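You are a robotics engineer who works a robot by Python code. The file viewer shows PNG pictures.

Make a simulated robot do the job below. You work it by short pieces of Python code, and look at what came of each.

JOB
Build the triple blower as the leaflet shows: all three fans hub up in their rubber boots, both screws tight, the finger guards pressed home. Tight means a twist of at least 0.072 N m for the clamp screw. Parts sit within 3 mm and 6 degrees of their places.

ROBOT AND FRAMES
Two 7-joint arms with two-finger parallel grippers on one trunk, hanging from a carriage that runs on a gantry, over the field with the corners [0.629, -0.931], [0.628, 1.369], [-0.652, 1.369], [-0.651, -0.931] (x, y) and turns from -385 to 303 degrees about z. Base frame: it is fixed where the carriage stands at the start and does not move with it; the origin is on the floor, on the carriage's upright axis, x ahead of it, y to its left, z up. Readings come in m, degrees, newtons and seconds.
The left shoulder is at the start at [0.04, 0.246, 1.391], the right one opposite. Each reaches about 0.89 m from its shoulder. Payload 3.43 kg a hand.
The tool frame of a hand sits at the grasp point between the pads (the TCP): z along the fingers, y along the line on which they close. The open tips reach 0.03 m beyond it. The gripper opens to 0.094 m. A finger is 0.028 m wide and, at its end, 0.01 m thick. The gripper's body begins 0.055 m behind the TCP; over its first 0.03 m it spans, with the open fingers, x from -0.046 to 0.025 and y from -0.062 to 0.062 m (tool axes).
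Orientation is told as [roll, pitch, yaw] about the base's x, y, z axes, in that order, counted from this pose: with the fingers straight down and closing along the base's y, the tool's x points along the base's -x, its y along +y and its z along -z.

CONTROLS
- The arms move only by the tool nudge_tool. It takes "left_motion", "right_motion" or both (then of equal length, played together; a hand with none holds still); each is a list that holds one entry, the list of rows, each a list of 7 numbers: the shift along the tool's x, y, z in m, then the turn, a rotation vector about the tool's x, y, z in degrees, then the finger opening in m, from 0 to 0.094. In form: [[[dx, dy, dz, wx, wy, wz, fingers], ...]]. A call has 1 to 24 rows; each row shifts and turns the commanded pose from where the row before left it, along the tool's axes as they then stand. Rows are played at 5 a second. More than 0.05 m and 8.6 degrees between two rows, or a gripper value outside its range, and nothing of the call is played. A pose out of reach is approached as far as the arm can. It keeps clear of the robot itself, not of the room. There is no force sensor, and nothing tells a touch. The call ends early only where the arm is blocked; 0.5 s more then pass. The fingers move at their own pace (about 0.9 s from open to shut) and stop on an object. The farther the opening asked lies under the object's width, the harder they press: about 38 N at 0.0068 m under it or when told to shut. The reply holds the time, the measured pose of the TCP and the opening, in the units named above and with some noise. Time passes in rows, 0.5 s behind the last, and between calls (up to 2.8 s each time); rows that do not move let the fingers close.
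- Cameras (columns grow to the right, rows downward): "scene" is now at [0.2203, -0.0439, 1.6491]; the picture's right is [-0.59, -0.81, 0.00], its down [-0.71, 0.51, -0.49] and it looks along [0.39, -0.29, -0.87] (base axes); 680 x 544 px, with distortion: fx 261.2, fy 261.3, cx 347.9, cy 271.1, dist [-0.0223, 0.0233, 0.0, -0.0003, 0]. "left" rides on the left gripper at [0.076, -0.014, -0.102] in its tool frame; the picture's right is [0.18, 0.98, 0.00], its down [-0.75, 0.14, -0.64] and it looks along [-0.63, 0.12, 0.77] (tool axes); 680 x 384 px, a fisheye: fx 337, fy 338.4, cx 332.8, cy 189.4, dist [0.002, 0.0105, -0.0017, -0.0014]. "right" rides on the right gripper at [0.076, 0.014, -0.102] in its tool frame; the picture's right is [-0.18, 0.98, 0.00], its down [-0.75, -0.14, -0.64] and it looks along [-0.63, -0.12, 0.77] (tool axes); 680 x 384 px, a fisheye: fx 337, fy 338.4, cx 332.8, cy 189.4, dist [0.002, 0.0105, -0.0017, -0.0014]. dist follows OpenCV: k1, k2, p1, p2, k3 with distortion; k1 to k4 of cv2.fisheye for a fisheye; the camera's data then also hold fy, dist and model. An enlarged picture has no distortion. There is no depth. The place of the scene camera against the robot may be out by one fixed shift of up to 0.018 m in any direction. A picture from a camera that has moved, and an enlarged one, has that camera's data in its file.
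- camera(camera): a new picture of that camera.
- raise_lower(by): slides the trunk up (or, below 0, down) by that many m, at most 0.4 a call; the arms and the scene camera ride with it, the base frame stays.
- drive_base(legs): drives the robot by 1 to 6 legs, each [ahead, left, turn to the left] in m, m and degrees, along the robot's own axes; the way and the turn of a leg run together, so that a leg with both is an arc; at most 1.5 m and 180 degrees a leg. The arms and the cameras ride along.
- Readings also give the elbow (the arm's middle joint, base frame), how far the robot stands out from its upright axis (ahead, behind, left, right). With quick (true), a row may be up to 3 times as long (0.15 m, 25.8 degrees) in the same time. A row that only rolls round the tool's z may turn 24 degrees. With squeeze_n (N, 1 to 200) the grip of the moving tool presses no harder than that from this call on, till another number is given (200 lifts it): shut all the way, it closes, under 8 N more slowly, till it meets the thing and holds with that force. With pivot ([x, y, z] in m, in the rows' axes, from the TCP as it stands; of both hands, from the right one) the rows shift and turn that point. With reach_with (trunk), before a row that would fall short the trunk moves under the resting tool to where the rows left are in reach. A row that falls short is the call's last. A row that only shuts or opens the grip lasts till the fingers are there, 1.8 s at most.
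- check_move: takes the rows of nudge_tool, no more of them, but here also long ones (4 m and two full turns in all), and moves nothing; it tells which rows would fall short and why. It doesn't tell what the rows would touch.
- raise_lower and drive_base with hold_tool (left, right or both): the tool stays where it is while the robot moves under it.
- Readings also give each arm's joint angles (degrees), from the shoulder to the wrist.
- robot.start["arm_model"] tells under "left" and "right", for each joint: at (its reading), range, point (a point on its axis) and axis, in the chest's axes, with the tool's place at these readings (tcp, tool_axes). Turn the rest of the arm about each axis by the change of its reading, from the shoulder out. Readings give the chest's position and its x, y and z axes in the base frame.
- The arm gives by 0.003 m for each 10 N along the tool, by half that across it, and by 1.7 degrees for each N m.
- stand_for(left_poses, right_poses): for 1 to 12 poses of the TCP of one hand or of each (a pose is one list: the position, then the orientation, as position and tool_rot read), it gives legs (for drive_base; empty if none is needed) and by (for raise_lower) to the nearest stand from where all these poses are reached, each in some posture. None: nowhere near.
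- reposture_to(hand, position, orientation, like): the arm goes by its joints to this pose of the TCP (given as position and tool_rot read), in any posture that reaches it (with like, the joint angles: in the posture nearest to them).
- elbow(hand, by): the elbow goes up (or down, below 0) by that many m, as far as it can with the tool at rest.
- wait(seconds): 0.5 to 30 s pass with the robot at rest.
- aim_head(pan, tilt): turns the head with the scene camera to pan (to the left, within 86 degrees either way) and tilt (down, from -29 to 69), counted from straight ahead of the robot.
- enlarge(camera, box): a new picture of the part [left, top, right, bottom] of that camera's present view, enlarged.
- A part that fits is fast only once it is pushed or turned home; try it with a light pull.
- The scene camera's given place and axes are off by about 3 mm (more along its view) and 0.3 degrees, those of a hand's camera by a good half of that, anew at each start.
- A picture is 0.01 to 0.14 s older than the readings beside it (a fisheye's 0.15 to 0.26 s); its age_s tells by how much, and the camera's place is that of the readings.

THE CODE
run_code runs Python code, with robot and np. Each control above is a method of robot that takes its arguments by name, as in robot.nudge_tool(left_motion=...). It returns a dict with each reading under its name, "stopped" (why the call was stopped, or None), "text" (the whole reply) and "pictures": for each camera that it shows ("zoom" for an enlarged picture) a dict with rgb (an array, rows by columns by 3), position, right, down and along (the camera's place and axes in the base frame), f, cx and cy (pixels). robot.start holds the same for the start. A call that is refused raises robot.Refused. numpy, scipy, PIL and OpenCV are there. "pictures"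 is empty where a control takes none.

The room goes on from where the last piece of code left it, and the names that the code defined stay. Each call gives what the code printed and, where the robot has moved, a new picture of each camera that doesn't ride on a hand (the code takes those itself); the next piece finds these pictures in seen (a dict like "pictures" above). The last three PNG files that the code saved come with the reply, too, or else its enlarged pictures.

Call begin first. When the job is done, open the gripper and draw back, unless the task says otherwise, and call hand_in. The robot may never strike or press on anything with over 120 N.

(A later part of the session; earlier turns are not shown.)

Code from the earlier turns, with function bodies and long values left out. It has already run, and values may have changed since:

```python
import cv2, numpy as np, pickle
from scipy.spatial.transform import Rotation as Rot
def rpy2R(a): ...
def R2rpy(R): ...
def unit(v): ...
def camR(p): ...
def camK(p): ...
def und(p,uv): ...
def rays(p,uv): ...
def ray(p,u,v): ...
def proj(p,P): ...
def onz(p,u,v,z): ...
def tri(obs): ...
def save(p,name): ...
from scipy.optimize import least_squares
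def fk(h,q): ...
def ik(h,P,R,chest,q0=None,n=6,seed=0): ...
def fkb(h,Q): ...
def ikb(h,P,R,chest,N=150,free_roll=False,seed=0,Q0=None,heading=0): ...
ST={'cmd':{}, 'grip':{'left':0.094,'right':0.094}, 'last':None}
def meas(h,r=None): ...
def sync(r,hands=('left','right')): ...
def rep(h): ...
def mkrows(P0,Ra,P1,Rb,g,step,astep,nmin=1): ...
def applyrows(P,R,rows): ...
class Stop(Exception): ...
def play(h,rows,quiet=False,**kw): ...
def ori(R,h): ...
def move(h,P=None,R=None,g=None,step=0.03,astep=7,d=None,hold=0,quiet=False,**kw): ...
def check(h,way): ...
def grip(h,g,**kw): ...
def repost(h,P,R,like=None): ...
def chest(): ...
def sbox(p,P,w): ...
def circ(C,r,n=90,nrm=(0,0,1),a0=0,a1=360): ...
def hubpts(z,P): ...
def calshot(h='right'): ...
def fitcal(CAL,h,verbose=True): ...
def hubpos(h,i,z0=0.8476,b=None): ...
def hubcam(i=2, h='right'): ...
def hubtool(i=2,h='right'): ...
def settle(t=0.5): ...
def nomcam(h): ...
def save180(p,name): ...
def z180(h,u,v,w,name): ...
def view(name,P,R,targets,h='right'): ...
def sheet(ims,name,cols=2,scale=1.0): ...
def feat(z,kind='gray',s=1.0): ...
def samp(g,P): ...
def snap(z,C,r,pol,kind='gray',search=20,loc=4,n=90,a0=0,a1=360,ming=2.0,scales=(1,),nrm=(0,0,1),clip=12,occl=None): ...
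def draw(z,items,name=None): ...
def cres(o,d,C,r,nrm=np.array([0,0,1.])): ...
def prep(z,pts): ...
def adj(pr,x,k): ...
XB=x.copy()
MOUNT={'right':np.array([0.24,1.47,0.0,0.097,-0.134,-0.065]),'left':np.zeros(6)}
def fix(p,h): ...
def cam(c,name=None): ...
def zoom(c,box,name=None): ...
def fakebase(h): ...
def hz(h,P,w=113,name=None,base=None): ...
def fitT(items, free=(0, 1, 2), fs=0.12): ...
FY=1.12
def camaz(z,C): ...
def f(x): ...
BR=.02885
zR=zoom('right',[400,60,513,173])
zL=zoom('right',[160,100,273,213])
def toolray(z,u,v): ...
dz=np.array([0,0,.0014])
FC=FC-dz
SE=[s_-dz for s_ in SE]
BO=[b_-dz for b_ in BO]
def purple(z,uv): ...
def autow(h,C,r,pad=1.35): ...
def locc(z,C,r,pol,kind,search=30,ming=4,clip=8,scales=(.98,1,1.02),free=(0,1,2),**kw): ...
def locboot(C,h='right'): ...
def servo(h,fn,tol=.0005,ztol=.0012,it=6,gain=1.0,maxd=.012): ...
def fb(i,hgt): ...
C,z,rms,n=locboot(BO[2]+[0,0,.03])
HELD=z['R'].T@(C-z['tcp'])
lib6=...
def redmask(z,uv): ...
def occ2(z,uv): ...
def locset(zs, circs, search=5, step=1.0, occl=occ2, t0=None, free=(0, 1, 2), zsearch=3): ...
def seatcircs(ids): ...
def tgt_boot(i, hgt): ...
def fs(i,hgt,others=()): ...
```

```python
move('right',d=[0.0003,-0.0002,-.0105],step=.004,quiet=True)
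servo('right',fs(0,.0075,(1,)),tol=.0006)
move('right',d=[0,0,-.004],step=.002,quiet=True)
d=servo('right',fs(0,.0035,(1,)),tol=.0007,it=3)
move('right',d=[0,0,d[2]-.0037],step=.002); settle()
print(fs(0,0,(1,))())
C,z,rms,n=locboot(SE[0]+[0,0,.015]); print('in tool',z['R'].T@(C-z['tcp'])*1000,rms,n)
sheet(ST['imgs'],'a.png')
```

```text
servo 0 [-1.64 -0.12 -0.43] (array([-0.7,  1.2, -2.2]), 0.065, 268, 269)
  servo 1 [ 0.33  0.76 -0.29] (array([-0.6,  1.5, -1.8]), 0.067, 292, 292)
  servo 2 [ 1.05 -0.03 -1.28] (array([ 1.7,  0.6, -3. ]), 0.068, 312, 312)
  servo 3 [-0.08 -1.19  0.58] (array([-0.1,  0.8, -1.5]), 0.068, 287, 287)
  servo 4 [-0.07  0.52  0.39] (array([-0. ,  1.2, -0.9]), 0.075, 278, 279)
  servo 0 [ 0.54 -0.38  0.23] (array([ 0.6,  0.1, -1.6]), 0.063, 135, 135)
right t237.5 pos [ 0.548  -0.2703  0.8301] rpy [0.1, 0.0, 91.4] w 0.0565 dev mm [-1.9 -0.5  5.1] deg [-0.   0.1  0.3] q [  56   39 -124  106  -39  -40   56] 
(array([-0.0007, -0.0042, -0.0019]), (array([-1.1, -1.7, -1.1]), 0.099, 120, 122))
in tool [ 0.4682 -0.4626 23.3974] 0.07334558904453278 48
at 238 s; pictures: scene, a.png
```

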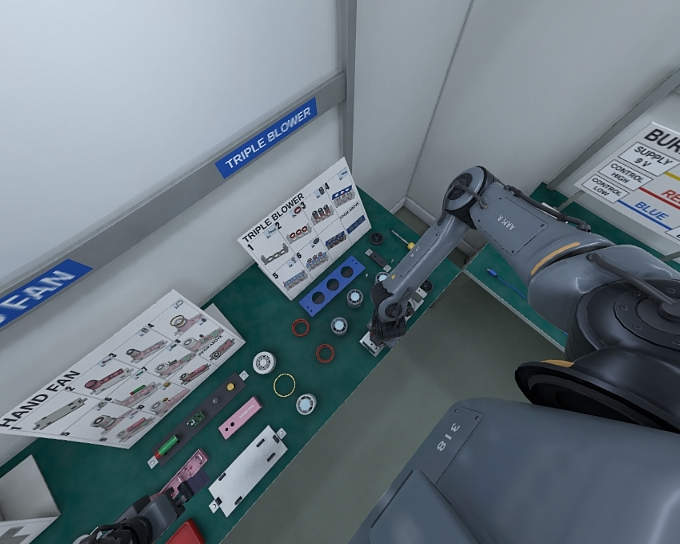

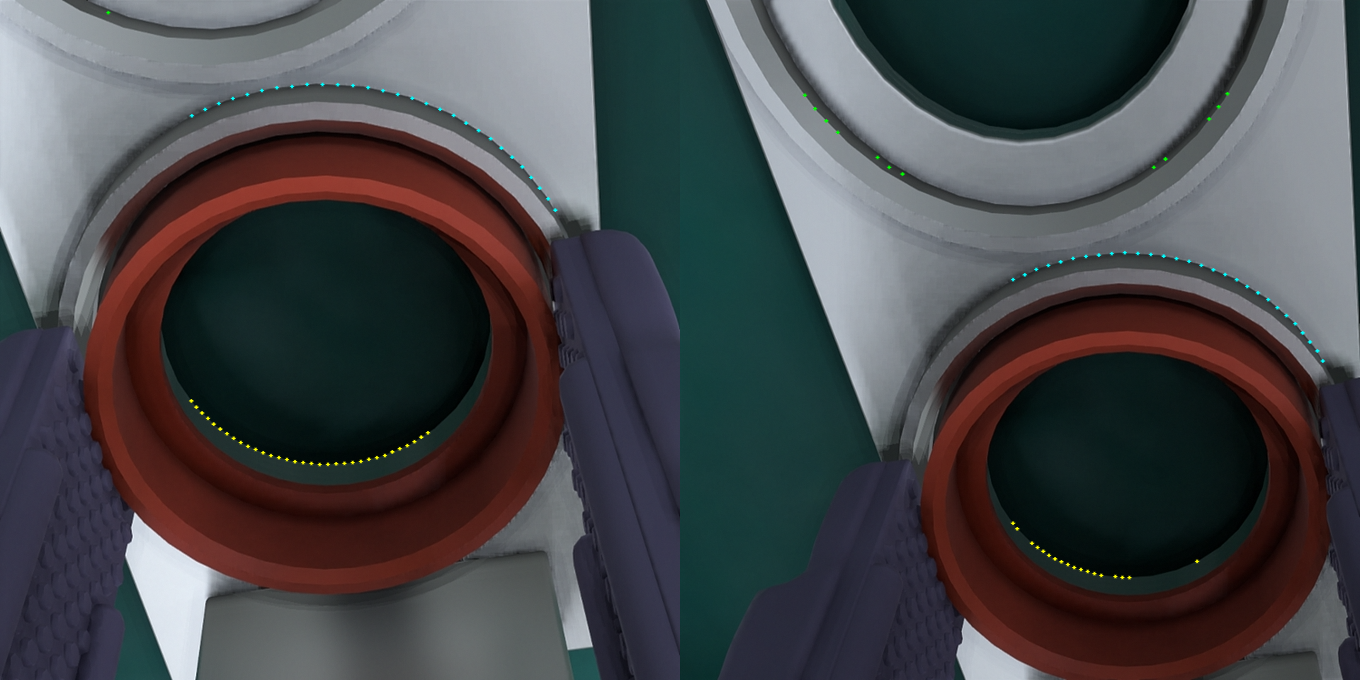

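```python
zs=[hz('right',SE[0]+[0,0,.004],autow('right',SE[0],.033,1.25)),hz('right',SE[1],autow('right',SE[1],.033,1.2))]
t,rms,n,N=locset(zs,seatcircs((1,))+seatcircs((0,))[1:],search=5,zsearch=6); print(t*1000,rms,n,N); im=ST['imgs']
z=zs[0]; print('tcp rel seat',(z['tcp']-SE[0]-t)*1000,'boot bottom by HELD',(z['tcp']+z['R']@HELD-SE[0]-t)*1000-[0,0,14.9])
C,rms,n,a=locc(z,z['tcp']+z['R']@HELD,BR,-1,'r',search=6,scales=(1,),ming=2); print('in tool',z['R'].T@(C-z['tcp'])*1000,rms,n,(C-SE[0]-t)*1000)
sheet(im+[draw(z,[a,circ(z['tcp']+z['R']@HELD,BR)])],'a.png')
```

```text
[-0.225   1.8927 -0.6757] 0.05711563662731235 101 102
tcp rel seat [-0.5953  0.7429 38.2883] boot bottom by HELD [-0.1203  0.5729  1.4925]
in tool [ 0.5013 -0.4593 23.3081] 0.07519168168537708 50 [-0.1222  0.2493 14.9803]
at 238 s; pictures: a.png
```

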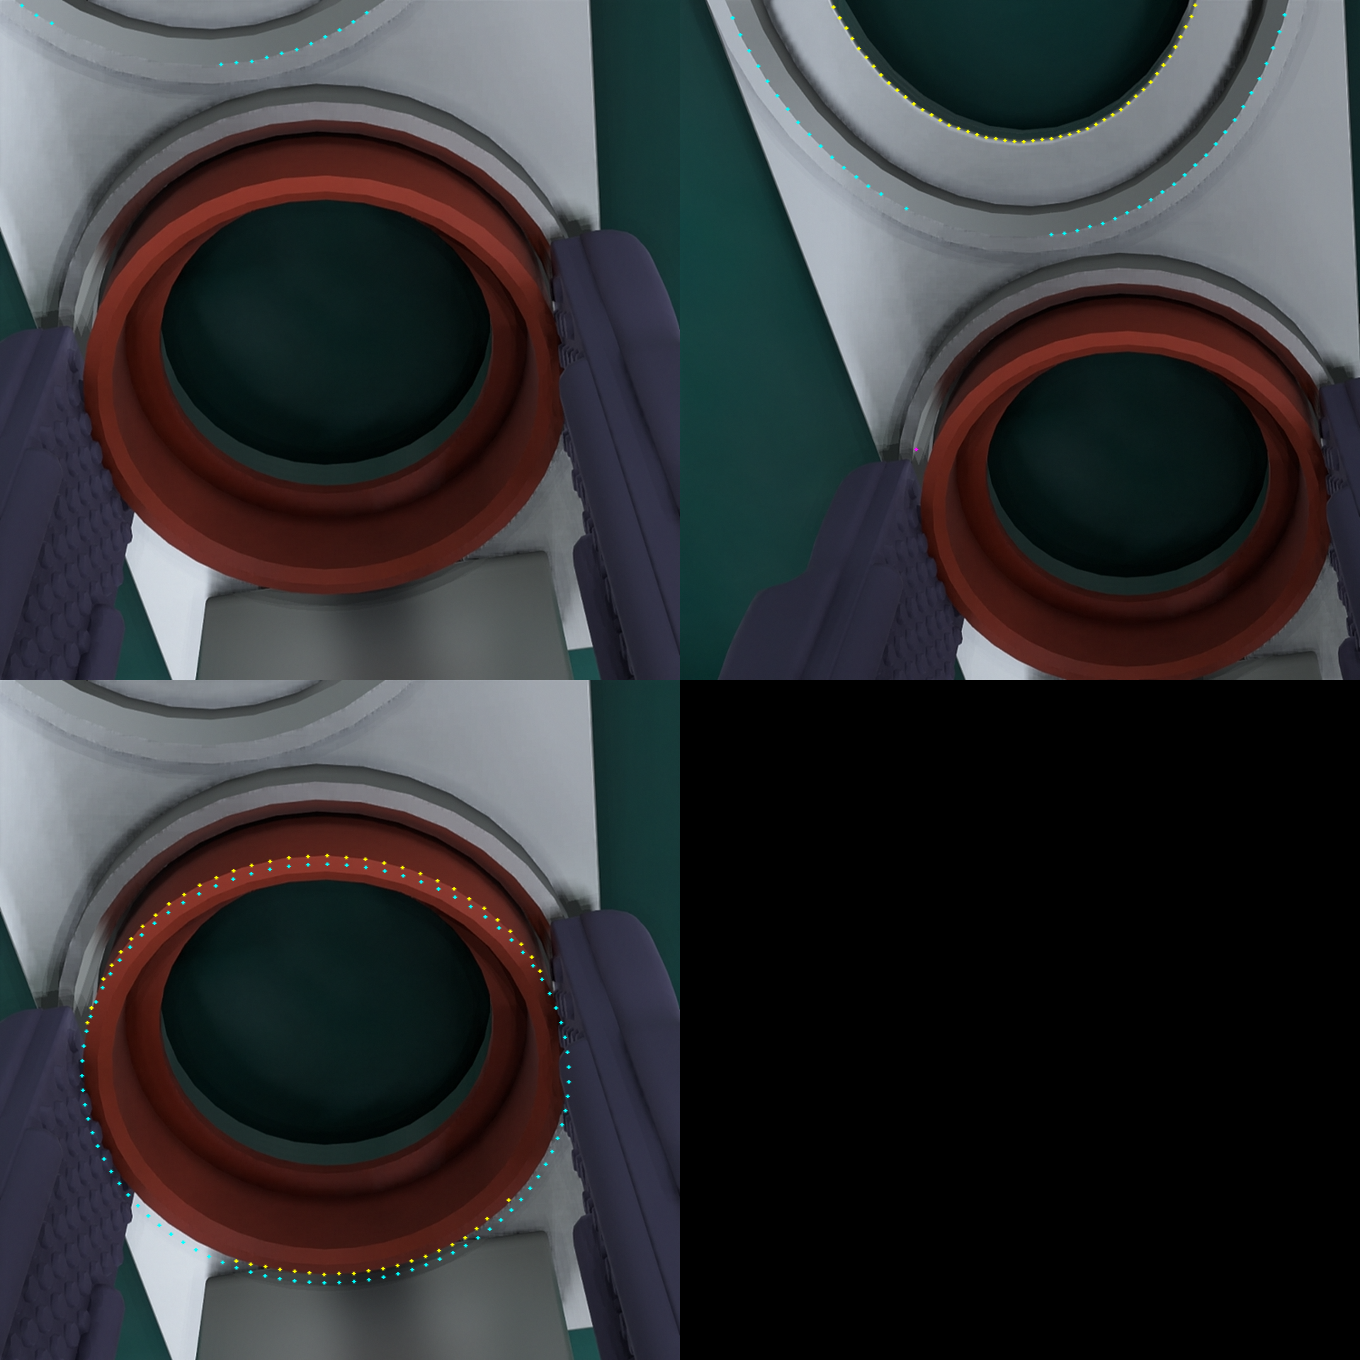

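```python
grip('right',.072); move('right',d=[0,0,.035],step=.012); settle()
def chk(i,others):
    zs=[hz('right',SE[i]+[0,0,.004],autow('right',SE[i],.033,1.25))]+[hz('right',SE[j],autow('right',SE[j],.033,1.2)) for j in others]
    t,rms,n,N=locset(zs,seatcircs(others),search=5,zsearch=6); z=zs[0]
    C,r2,n2,a=locc(z,SE[i]+t+[0,0,.015],BR,-1,'r',search=12,scales=(1,),ming=2); print('frame shift',t*1000,rms,n,'boot rel seat',(C-SE[i]-t)*1000,r2,n2); ST['imgs'].append(draw(z,[a])); return zs
move('right',d=[0,-.03,.0],quiet=True); settle()
chk(0,(1,)); sheet(ST['imgs'][1:],'a.png')
```

```text
right t238.7 pos [ 0.5471 -0.2701  0.8262] rpy [0.1, 0.0, 91.3] w 0.0723 dev mm [-2.8 -0.3  1.2] deg [-0.   0.1  0.2] q [  55   38 -124  106  -39  -39   55] 
right t239.8 pos [ 0.5479 -0.27    0.8608] rpy [-0.1, 0.0, 91.2] w 0.0723 dev mm [-2.  -0.2  0.8] deg [ 0.  -0.1  0.1] q [  58   41 -122  112  -44  -41   59] 
frame shift [-0.7918 -0.9933 -0.3087] 0.07260629020932043 168 boot rel seat [-0.1337  0.4175 14.6678] 0.10125597433817 74
at 242 s; pictures: scene, a.png
```

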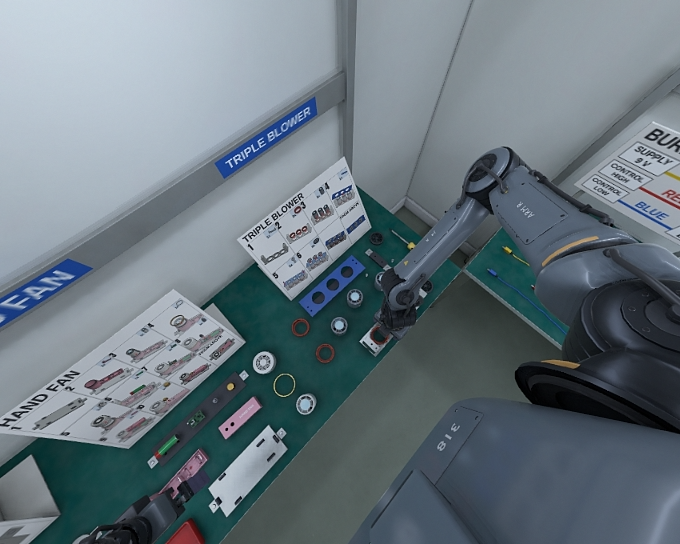

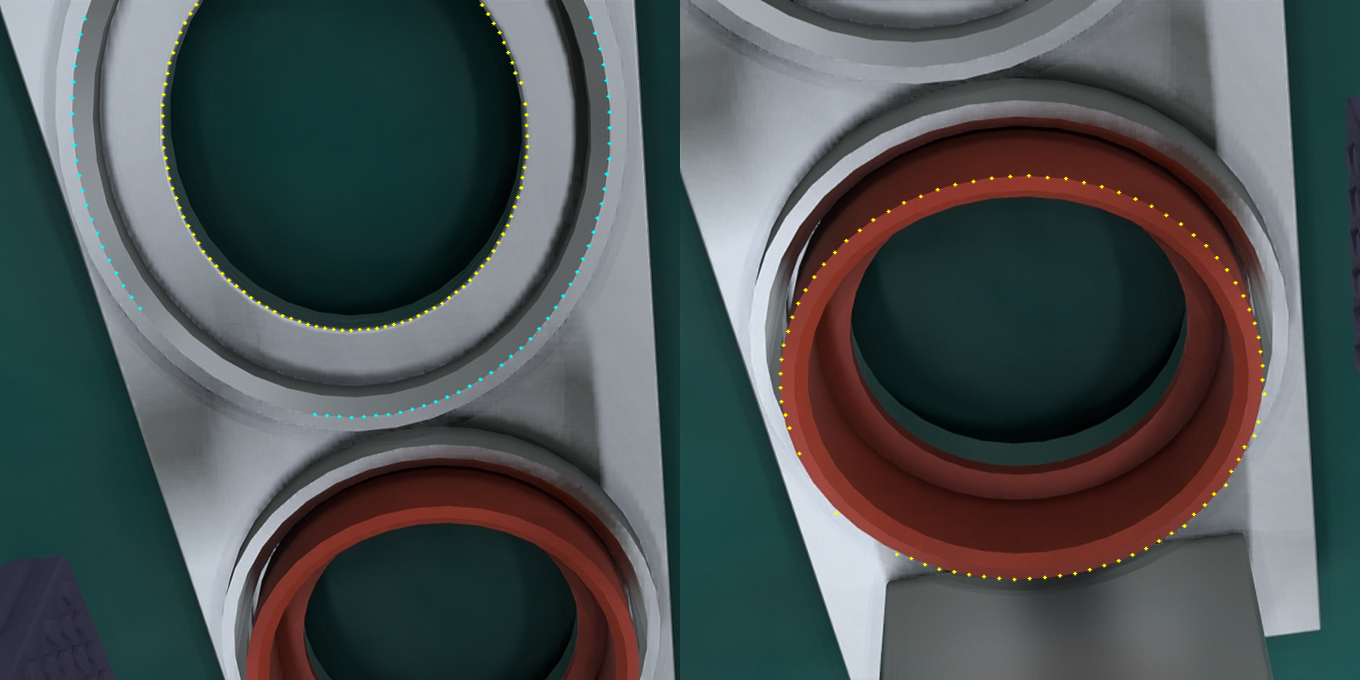

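```python
z=zs[0]
for sg,uv in ((1,(553,238)),(-1,(72,327))):
    o,d=toolray(z,*uv); print(sg,[np.round((o+d*(sg*y-.00046-o[1])/d[1])*1000,1) for y in (.0285,.029,.0295)], np.round((o+d*(.0135-o[0])/d[0])*1000,1))
for z_,sg,uv in ((zL,-1,(398,203)),(zR,1,(181,246))):
    o,d=toolray(z_,*uv); o=o+[0,0,.0014]; print(np.round((o+d*(.0135-o[0])/d[0])*1000,1))
```

```text
1 [array([17.5, 28. , 23.4]), array([15.2, 28.5, 28.3]), array([12.9, 29. , 33.2])] [13.5 28.9 31.9]
-1 [array([ 13.6, -29. ,  29.9]), array([ 12.9, -29.5,  31.3]), array([ 12.2, -30. ,  32.8])] [ 13.5 -29.1  30.2]
[ 13.5 -47.8  29.9]
[13.5 47.4 30.9]
at 242 s; pictures: none, as the robot has not moved
```

```python
def pickboot(i,yaw):
    global HELD
    move('right',BO[i]+[0,0,.14],yaw,g=.076,quiet=True)
    move('right',BO[i]+[0,0,.042],quiet=True)
    servo('right',fb(i,.040),tol=.0015,ztol=.003)
    C,z,_,_=locboot(BO[i]); d=C+[0,0,.0238]-z['tcp']
    move('right',d=d,step=.006,quiet=True)
    servo('right',fb(i,.0238),tol=.0012,ztol=.0007)
    grip('right',0.0,squeeze_n=15)
    move('right',d=[0,0,.03],step=.01); settle()
    C,z,rms,n=locboot(BO[i]+[0,0,.03]); HELD=z['R'].T@(C-z['tcp']); print('in tool',HELD*1000,rms,n)
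    move('right',d=[0,0,.085],quiet=True)
def fs(i,hgt,circs,zt):
    def fn():
        zs=[hz('right',SE[i]+[0,0,.004],autow('right',SE[i],.033,1.25))]+[hz('right',SE[j],autow('right',SE[j],.033,1.2)) for j in zt]
        t,rms,n,N=locset(zs,circs,search=4,zsearch=4.5,occl=ST.get('occl',occ2),t0=ST.get('t0')); z=zs[0]; ST['z']=z
        C,r2,n2,a=locc(z,z['tcp']+z['R']@HELD,BR,-1,'r',search=12,scales=(1,),ming=2)
        return tgt_boot(i,hgt)+t-(z['tcp']+z['R']@HELD),(np.round(t*1000,1),round(rms,3),n,N,'slip',np.round((z['R'].T@(C-z['tcp'])-HELD)*1000,1),'dev',np.round((meas('right')[0]-ST['cmd']['right'][0])*1000,1))
    return fn
move('right',d=[0,0,.07],quiet=True)
pickboot(1,90+FY)
move('right',SE[1]+[0,0,.14],quiet=True)
move('right',tgt_boot(1,.014)-ST['cmd']['right'][1]@HELD)
cs=seatcircs((2,))+seatcircs((1,))[1:]
servo('right',fs(1,.010,cs,(2,)),tol=.0007)
sheet(ST['imgs'],'a.png')
```

```text
servo 0 [ 2.94  0.75 -5.22] (0.047, 89)
  servo 1 [ 0.69  0.07 -0.29] (0.045, 89)
  servo 0 [-0.73  0.72  0.6 ] (0.045, 90)
right t250.6 pos [ 0.6374 -0.1036  0.8177] rpy [0.0, -0.2, 91.3] w 0.0571 dev mm [-2.1 -0.9  2.5] deg [0.2 0.  0.2] q [  57    9 -117   81  -52  -28   69] 
right t251.7 pos [ 0.6378 -0.1026  0.847 ] rpy [0.0, -0.1, 91.2] w 0.0571 dev mm [-1.7  0.1  1.8] deg [0.1 0.  0.1] q [  59   11 -115   87  -57  -28   72] 
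in tool [-0.7526 -0.4387 23.3586] 0.050597939299217826 69
right t256.6 pos [ 0.5448 -0.3414  0.8451] rpy [0.0, -0.1, 91.4] w 0.0571 dev mm [-4.1 -0.4  0.8] deg [0.1 0.  0.3] q [  55   53 -122  110  -34  -38   42] 
  servo 0 [ 4.65  1.03 -6.04] (array([ 0.6,  0.6, -0.6]), 0.06, 214, 214, 'slip', array([-0. ,  0. ,  0.1]), 'dev', array([-3.9, -0.3,  1.3]))
  servo 1 [-0.55  0.27 -0.04] (array([ 0.4,  1.7, -0. ]), 0.057, 199, 199, 'slip', array([-0.,  0., -0.]), 'dev', array([-3.8, -1.2,  1.1]))
at 258 s; pictures: scene, a.png
```

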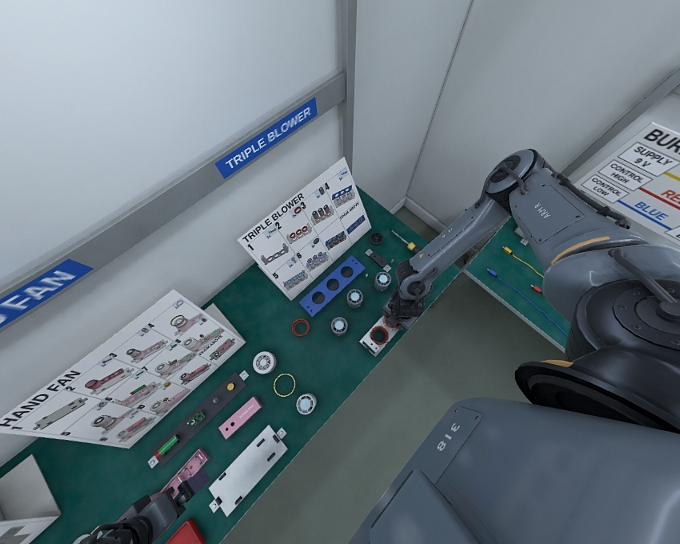

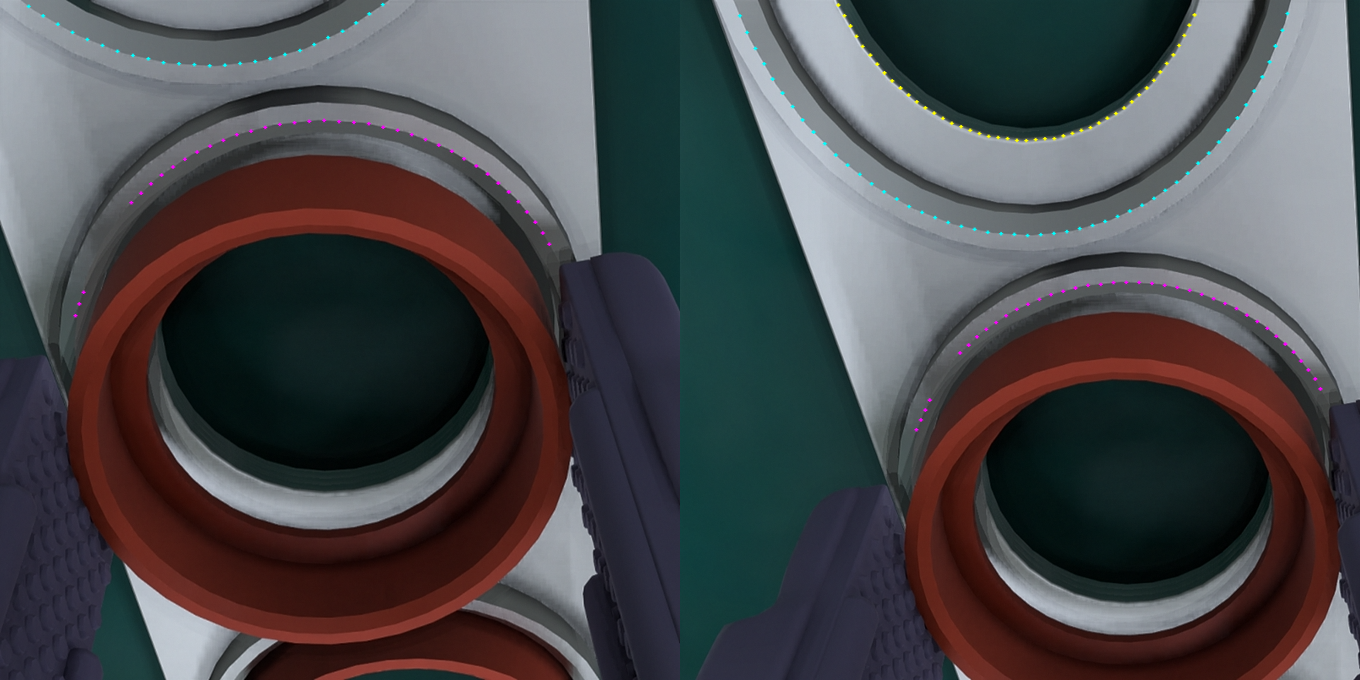

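```python
def rebase(h,dP,dyaw=0):
    P,R=ST['cmd'][h]; ST['cmd'][h]=(P+np.array(dP),Rot.from_euler('z',dyaw,degrees=True).as_matrix()@R)
rebase('right',[-.0025,-.0005,.0015],0.2)
fn=fs(1,0,cs,(2,)); d,info=fn()
for k in range(8):
    stp=max(d[2]-.0003,-.002)
    move('right',d=[d[0]*.7,d[1]*.7,stp],quiet=True); settle(); d,info=fn(); print(np.round(d*1000,2),info)
    if d[2]>-.0004 or abs(info[5][2])>.8: break
sheet(ST['imgs'],'a.png')
```

```text
[-1.28 -0.39 -8.24] (array([ 0.2, -0.1, -1. ]), 0.052, 192, 192, 'slip', array([-0.,  0., -0.]), 'dev', array([-0.4, -0.7, -0.7]))
[-0.7  -0.95 -6.46] (array([ 0.6,  0.3, -1.2]), 0.053, 192, 193, 'slip', array([-0. ,  0. ,  0.1]), 'dev', array([-0.5,  1.4,  0.2]))
[ 0.17  0.06 -4.59] (array([-1.4,  1.2, -0.6]), 0.056, 191, 195, 'slip', array([-0.,  0., -0.]), 'dev', array([ 0.9, -0.5,  0.1]))
[-0.51  0.57 -2.55] (array([-0.5, -0.5, -0. ]), 0.059, 175, 175, 'slip', array([-0.1,  0. ,  0.1]), 'dev', array([ 0.3, -1.4, -0.1]))
[-0.44 -0.68 -0.73] (array([ 0. ,  0.9, -1. ]), 0.059, 125, 125, 'slip', array([-0.,  0., -0.]), 'dev', array([ 1.7,  0.5, -0.6]))
[-0.55 -0.55 -0.45] (array([-0.1,  0.8, -1.1]), 0.062, 126, 129, 'slip', array([-0. ,  0. , -0.1]), 'dev', array([2. , 0.8, 0. ]))
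[-0.31 -0.04 -0.27] (array([ 0.8,  1.4, -1.5]), 0.073, 132, 132, 'slip', array([-0.1,  0. , -0.1]), 'dev', array([1.9, 0.4, 1. ]))
at 265 s; pictures: scene, a.png
```

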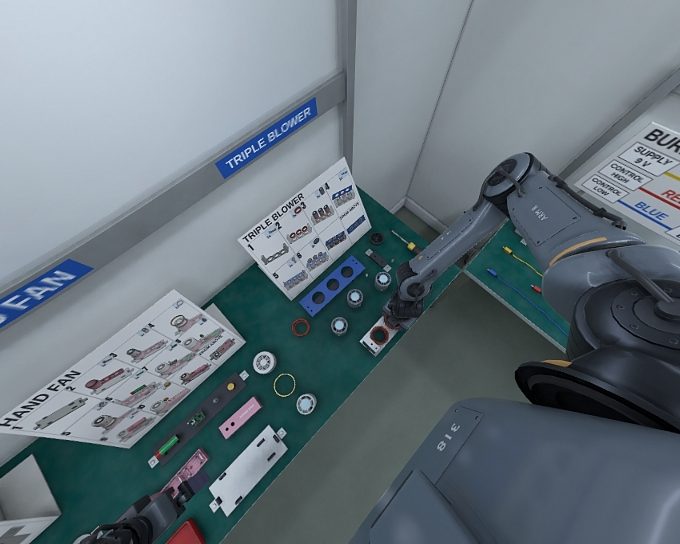

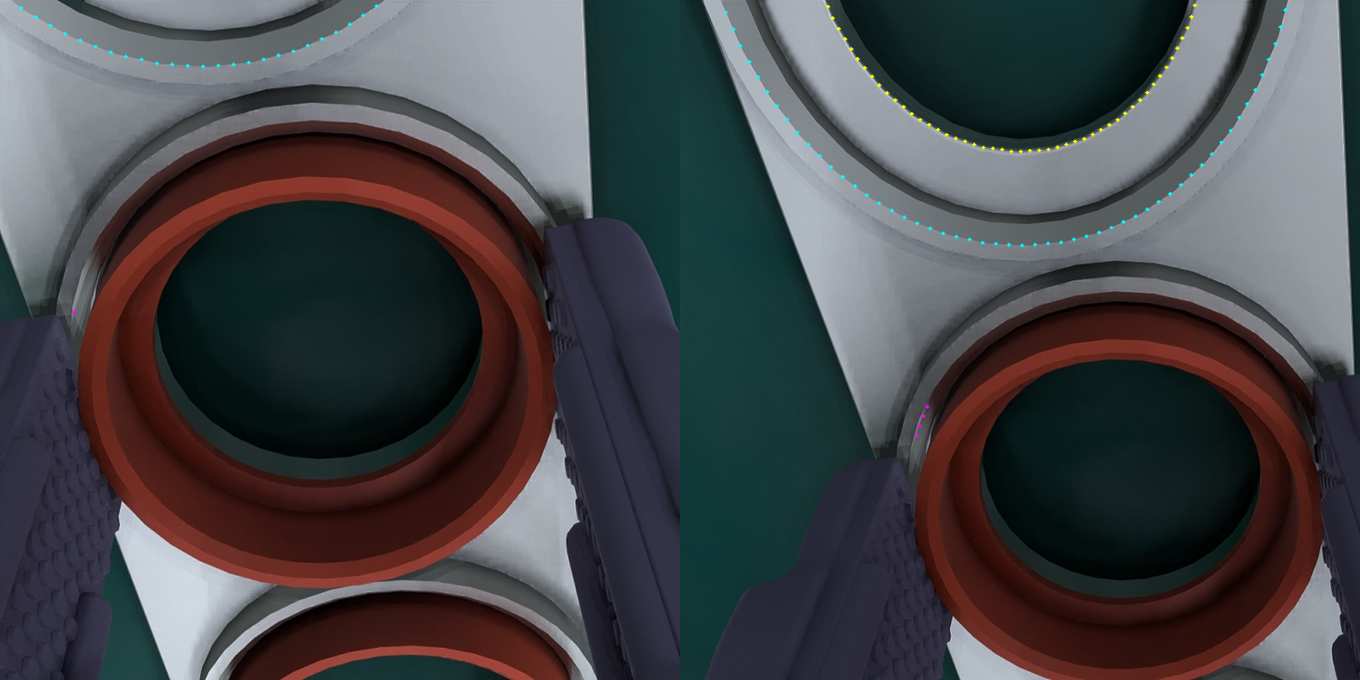

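```python
move('right',d=[0,0,-.004],step=.001,quiet=True); settle(); d,info=fn(); print('pushed',np.round(d*1000,2),info)
for k in range(4):
    move('right',d=[0,0,.002],step=.001,quiet=True); settle(); d,info=fn(); print('up',np.round(d*1000,2),info)
    if d[2]<-.0015: break
sheet(ST['imgs'],'a.png')
```

```text
pushed [-0.19  0.45  1.15] (array([-0. ,  1.1, -1. ]), 0.063, 132, 132, 'slip', array([-0.3,  0. , -1.4]), 'dev', array([0.9, 0.9, 3.6]))
up [-0.03  0.95  1.1 ] (array([ 0. ,  1.2, -1.1]), 0.056, 169, 169, 'slip', array([-0.3,  0. , -1.4]), 'dev', array([0.7, 0.5, 1.6]))
up [0.8  0.99 1.19] (array([-0.3,  0.6, -1.6]), 0.053, 167, 167, 'slip', array([-0.3, -0. , -1.4]), 'dev', array([ 1.2, -0.2,  0.1]))
up [ 0.55  1.23 -1.37] (array([-0.8,  0.5, -1.3]), 0.057, 189, 189, 'slip', array([-0.1,  0. , -1.6]), 'dev', array([ 0.2, -0.6,  0.1]))
up [ 0.48  1.68 -3.02] (array([-0.5,  1. , -1.1]), 0.058, 200, 200, 'slip', array([-0.4, -0.1, -0.2]), 'dev', array([ 0.4, -0.8,  1.2]))
at 271 s; pictures: scene, a.png
```

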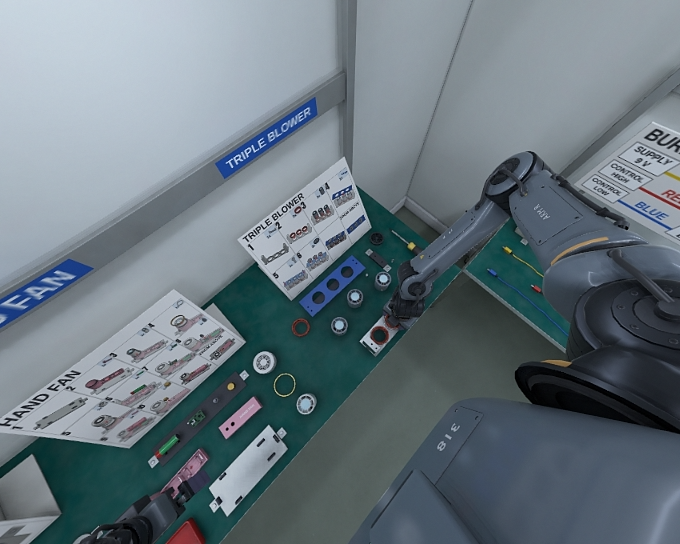

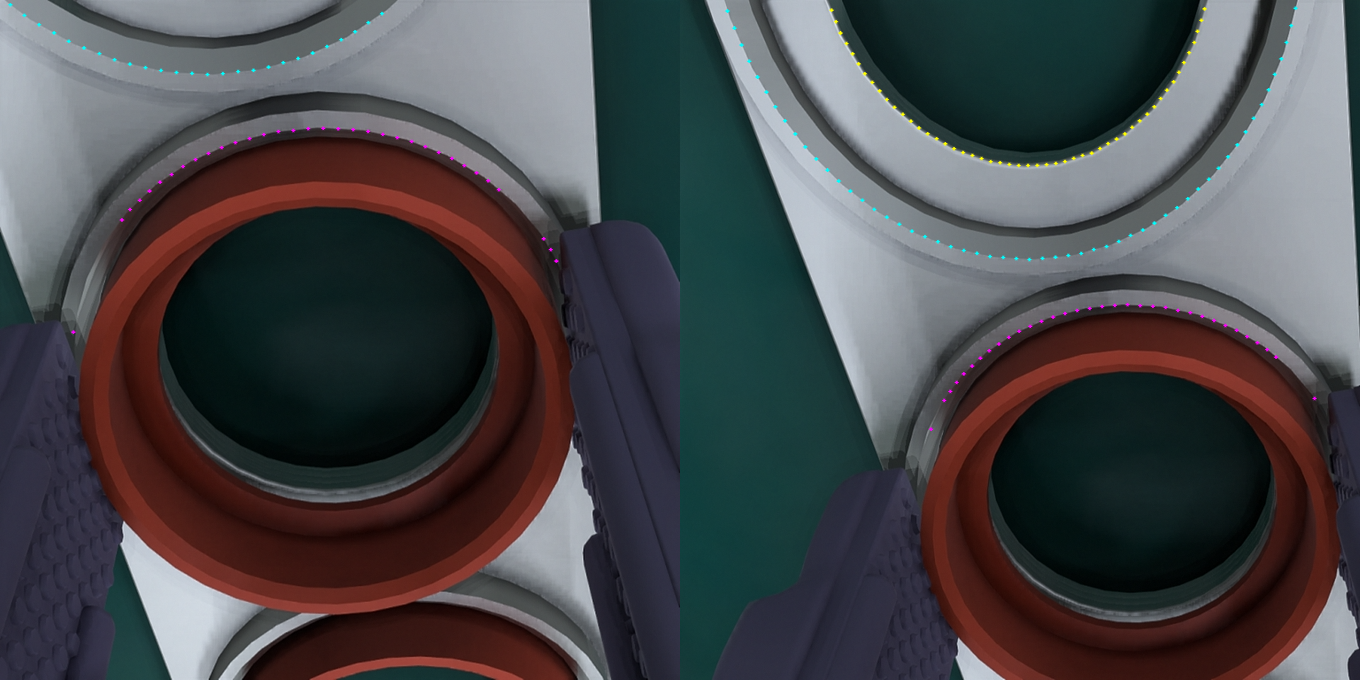

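```python
move('right',d=[0.0004,0.0013,-.0045],step=.0015,quiet=True); settle(); d,info=fn(); print(np.round(d*1000,2),info)
grip('right',.070); move('right',d=[0,0,.035],step=.012,quiet=True); move('right',d=[0,-.02,.01],quiet=True); settle()
zs=chk(1,(2,)); 
def tiltfit(z,a,C,r):
    d=rays(z,a)
    s=least_squares(lambda x:cres(z['position'],d,C+x[:3]/1000,r,unit([x[3],x[4],100]))*1000,np.zeros(5),loss='cauchy',f_scale=.12); return C+s.x[:3]/1000,np.degrees(s.x[3:]/100),np.std(s.fun)
z=zs[0]; C,r2,n2,a=locc(z,SE[1]+[0,0,.015],BR,-1,'r',search=20,scales=(1,),ming=2); print(tiltfit(z,a,C,BR))
sheet(ST['imgs'][1:],'a.png')
```

```text
[-0.09  0.75  0.78] (array([ 1. , -0.4, -0.2]), 0.054, 128, 128, 'slip', array([-0.3,  0. , -1.1]), 'dev', array([ 1.7, -1.5, -0.6]))
right t273.8 pos [ 0.5493 -0.3417  0.8263] rpy [0.0, 0.0, 91.5] w 0.0702 dev mm [ 0.6 -1.3 -1.2] deg [ 0.  -0.   0.2] q [  53   51 -122  107  -33  -36   41] 
frame shift [-0.4722 -0.1175  0.3737] 0.056129115427522136 153 boot rel seat [ 0.0949 -0.1481 14.9262] 0.0611772751048141 60
(array([ 0.5489, -0.3403,  0.8069]), array([ 0.9733, -0.2771]), np.float64(0.1604233733640066))
at 276 s; pictures: scene, a.png
```

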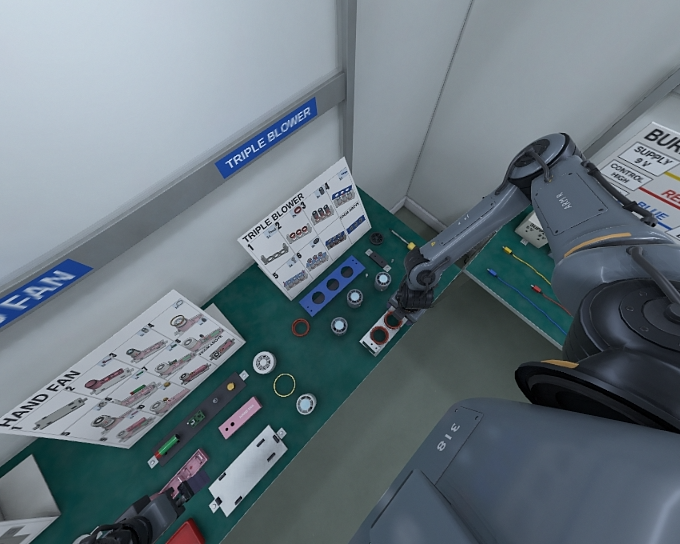

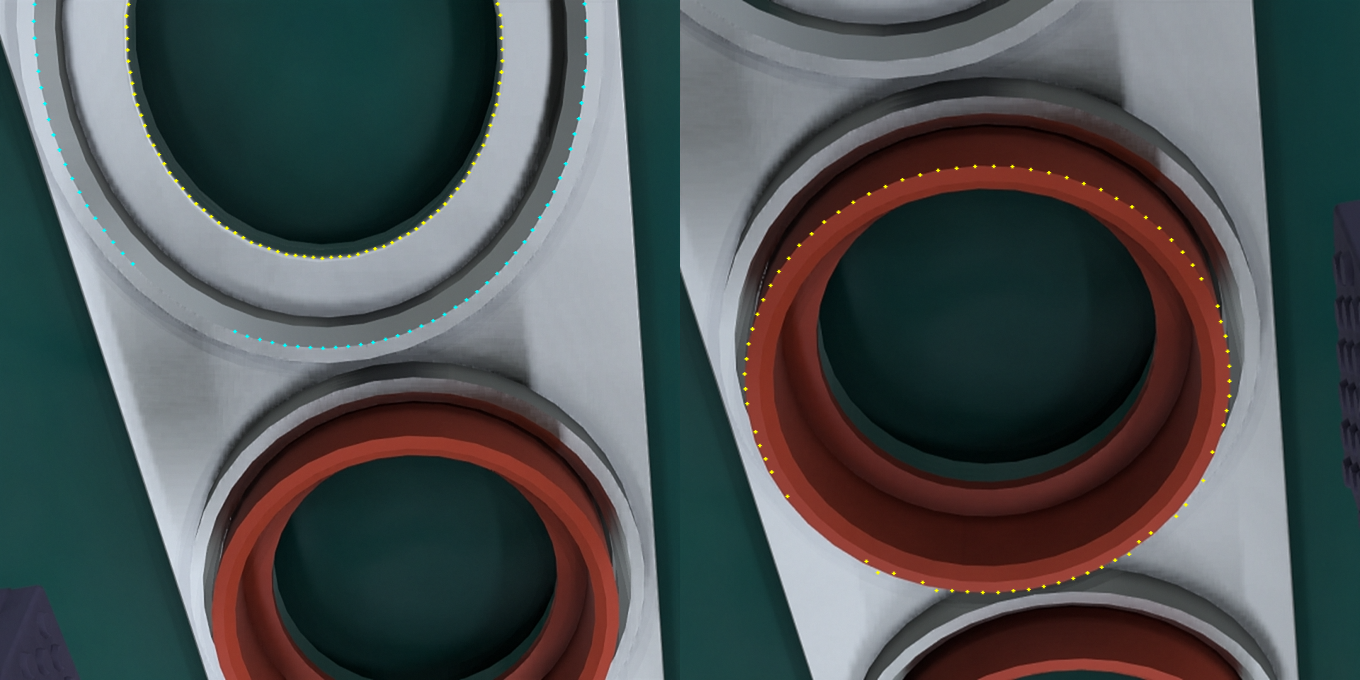

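```python
move('right',d=[0,0,.07],quiet=True)
pickboot(0,90+FY)
move('right',[.62,-.33,.94],180,quiet=True)
move('right',SE[2]+[0,0,.14],270+FY,quiet=True)
move('right',tgt_boot(2,.016)-ST['cmd']['right'][1]@HELD)
def bootcirc(i,**kw): return (SE[i]+[0,0,.0149],BR,-1,'red',kw)
cs=seatcircs((2,))+[bootcirc(1,a0=200,a1=340)]
ST['occl']=purple
fn=fs(2,.012,cs,(1,)); settle(); print(fn())
sheet(ST['imgs'],'a.png')
```

```text
servo 0 [-0.23  0.57 -5.02] (0.046, 89)
  servo 1 [0.65 0.81 0.79] (0.046, 89)
  servo 0 [-0.85 -0.06  0.49] (0.047, 90)
right t286.8 pos [ 0.7573 -0.1021  0.8176] rpy [0.1, 0.0, 90.9] w 0.0563 dev mm [ 1.4 -1.4  1.1] deg [-0.   0.1 -0.2] q [  58    3 -112   56  -54  -15   53] 
right t287.9 pos [ 0.7576 -0.1023  0.8471] rpy [0.0, 0.0, 90.9] w 0.0563 dev mm [ 1.7 -1.6  0.6] deg [-0.   0.  -0.2] q [  62    5 -111   64  -57  -16   58] 
in tool [ 0.2234 -0.4963 22.9588] 0.07561288306610243 69
right t296.8 pos [ 0.551  -0.4128  0.8485] rpy [0.0, 0.0, -89.1] w 0.0563 dev mm [-0.2 -2.7  2.6] deg [ 0.  -0.  -0.2] q [  59   62 -126  109  -29  -31 -147] 
(array([-0.0009,  0.0023, -0.008 ]), (array([-0.7, -0.6, -1.5]), 0.09, 340, 341, 'slip', array([ 0.1,  0.1, -0.4]), 'dev', array([-0.2, -2.8,  2.5])))
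at 297 s; pictures: scene, a.png
```

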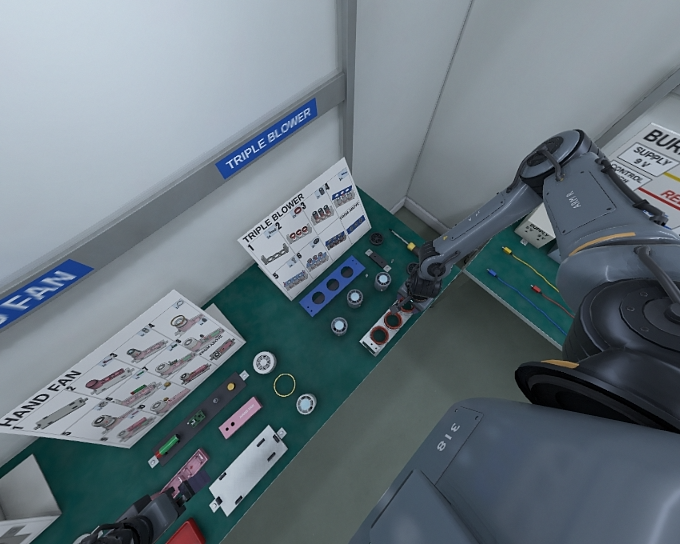

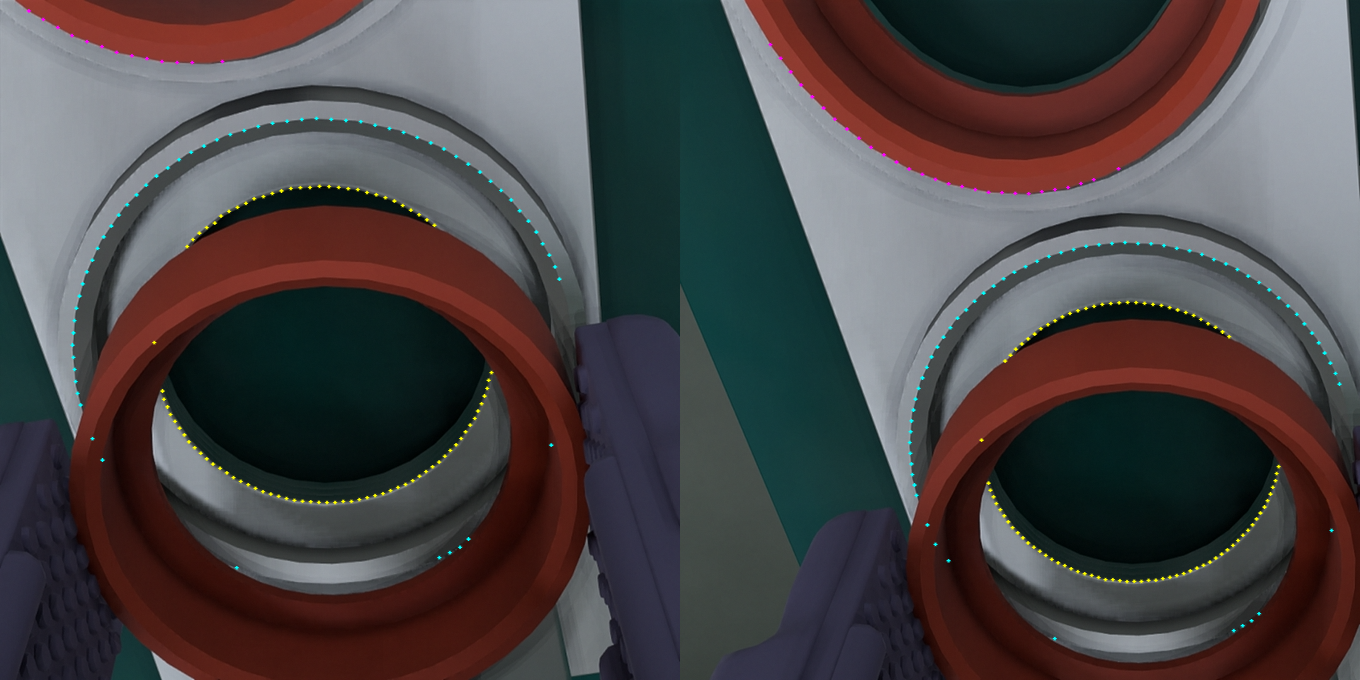

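```python
servo('right',fn,tol=.0007)
fn=fs(2,0,cs,(1,)); d,info=fn()
for k in range(9):
    stp=max(d[2]-.0003,-.0025); lat=np.clip(d[:2]*.7,-.001,.001)
    move('right',d=[lat[0],lat[1],stp],quiet=True); settle(); d,info=fn(); print(np.round(d*1000,2),info)
    if d[2]>-.0006 or abs(info[5][2])>1: break
sheet(ST['imgs'],'a.png')
```

```text
servo 0 [-0.83  2.21 -7.95] (array([-0.6, -0.6, -1.4]), 0.094, 339, 342, 'slip', array([-0.1,  0.1,  0.4]), 'dev', array([-0.2, -2.7,  2.5]))
  servo 1 [ 0.27 -1.58 -0.36] (array([-1.2,  1. , -1.4]), 0.09, 269, 269, 'slip', array([-0. ,  0.1,  0.1]), 'dev', array([ 0.7, -0.1,  2.8]))
  servo 2 [ 0.44 -0.11 -0.23] (array([-0.8,  0.4, -2.4]), 0.089, 269, 269, 'slip', array([ 0.1,  0.1, -0.1]), 'dev', array([-0.6, -0.3,  2.4]))
[-1.2  -0.25 -9.19] (array([-0.6,  0.5, -2.6]), 0.089, 269, 271, 'slip', array([ 0. ,  0.1, -0.1]), 'dev', array([ 0.8, -1.1,  2.4]))
[-0.8   0.26 -6.38] (array([-0.1, -1.3, -1.1]), 0.1, 264, 269, 'slip', array([ 0.1,  0.1, -0.2]), 'dev', array([ 0.6, -0.7,  1.3]))
[ 0.54 -0.14 -4.45] (array([-0.2,  0.6, -1. ]), 0.113, 267, 271, 'slip', array([ 0. ,  0.1, -0.1]), 'dev', array([ 1.4, -0.8,  2.3]))
[ 0.52 -0.26 -1.26] (array([-1.2,  0.5, -1.1]), 0.115, 243, 252, 'slip', array([ 0. ,  0.1, -0. ]), 'dev', array([ 0.8, -0.1,  0.9]))
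[ 0.47 -0.19 -1.23] (array([-1.2,  0.7, -1.2]), 0.136, 248, 256, 'slip', array([-0. ,  0.1,  0.1]), 'dev', array([ 0.5, -0.1,  2.4]))
[ 0.13 -0.47 -1.86] (array([-0.2,  0.8, -3.2]), 0.122, 212, 219, 'slip', array([-0.1,  0.1,  0.1]), 'dev', array([0.1, 0.1, 3.7]))
[ 0.63 -0.16  0.08] (array([ 0.3,  0.2, -1.2]), 0.132, 248, 263, 'slip', array([-0. ,  0. , -0.7]), 'dev', array([-0.2, -0.2,  5.5]))
at 307 s; pictures: scene, a.png
```

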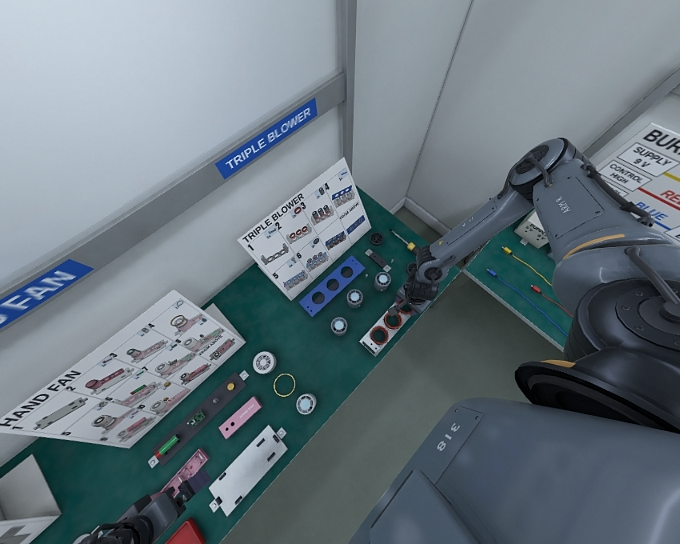

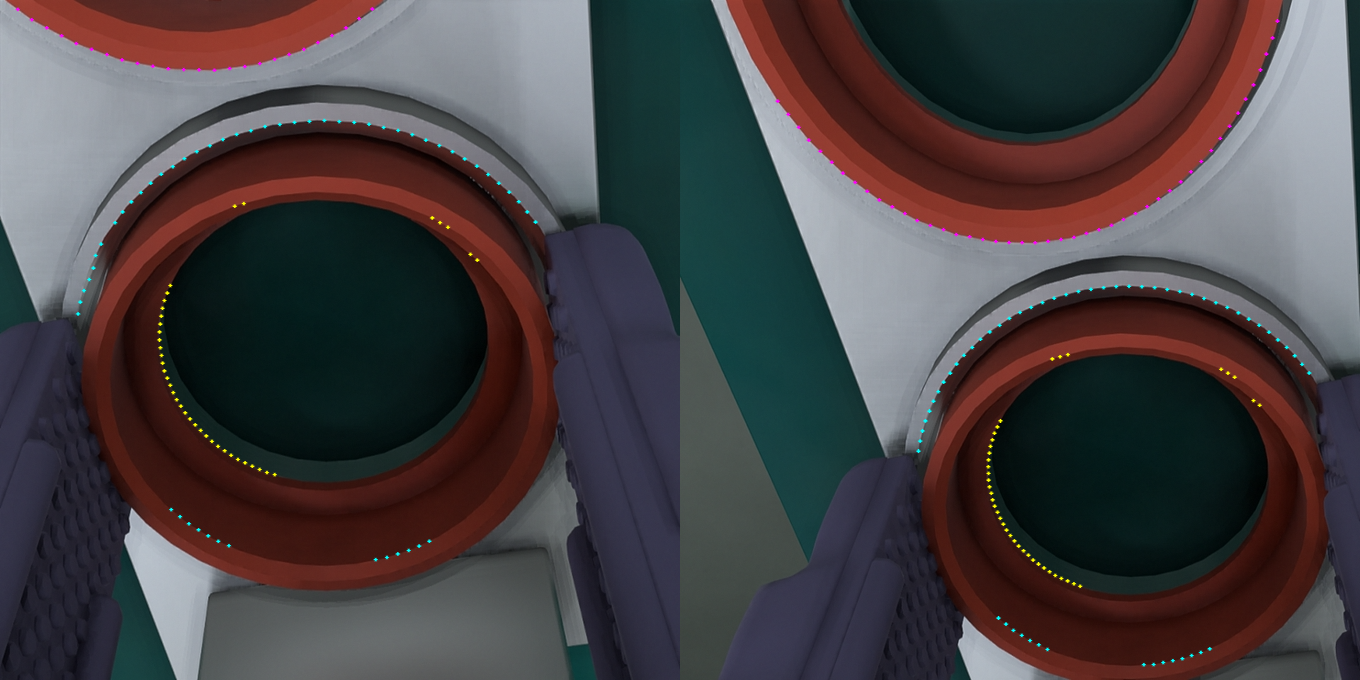

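```python
move('right',d=[0,0,.002],quiet=True); grip('right',.070,quiet=True); move('right',d=[0,0,.035],step=.012,quiet=True); move('right',d=[0,0,.07],quiet=True,g=.094)
move('right',[.575,-.345,.94],180); settle()
b=cam('right'); ims=[]; Cs=[]
for i in range(3):
    z=hz('right',SE[i]+[0,0,.01],autow('right',SE[i],.036,1.3)); C,r2,n2,a=locc(z,SE[i]+[0,0,.0149],BR,-1,'r',search=20,scales=(1,),ming=2); print((C-SE[i])*1000,r2,n2,tiltfit(z,a,C,BR)[1]); ims.append(draw(z,[a]))
sheet(ims+[b],'a.png')
```

```text
right t314.3 pos [ 0.575  -0.3466  0.9426] rpy [-0.1, 0.0, 179.7] w 0.0939 dev mm [-0.  -1.6  2.6] deg [ 0.1 -0.  -0.3] q [  62   61 -112  124  -55  -36  -36] 
[-0.6166  1.003  14.5648] 0.10770171526950377 67 [ 0.036  -0.8042]
[-0.22    0.5451 14.1321] 0.07234517355401687 64 [ 0.1817 -0.3912]
[-0.8249  0.6084 13.9166] 0.05914388902432802 60 [ 0.1327 -0.0253]
at 315 s; pictures: scene, a.png
```

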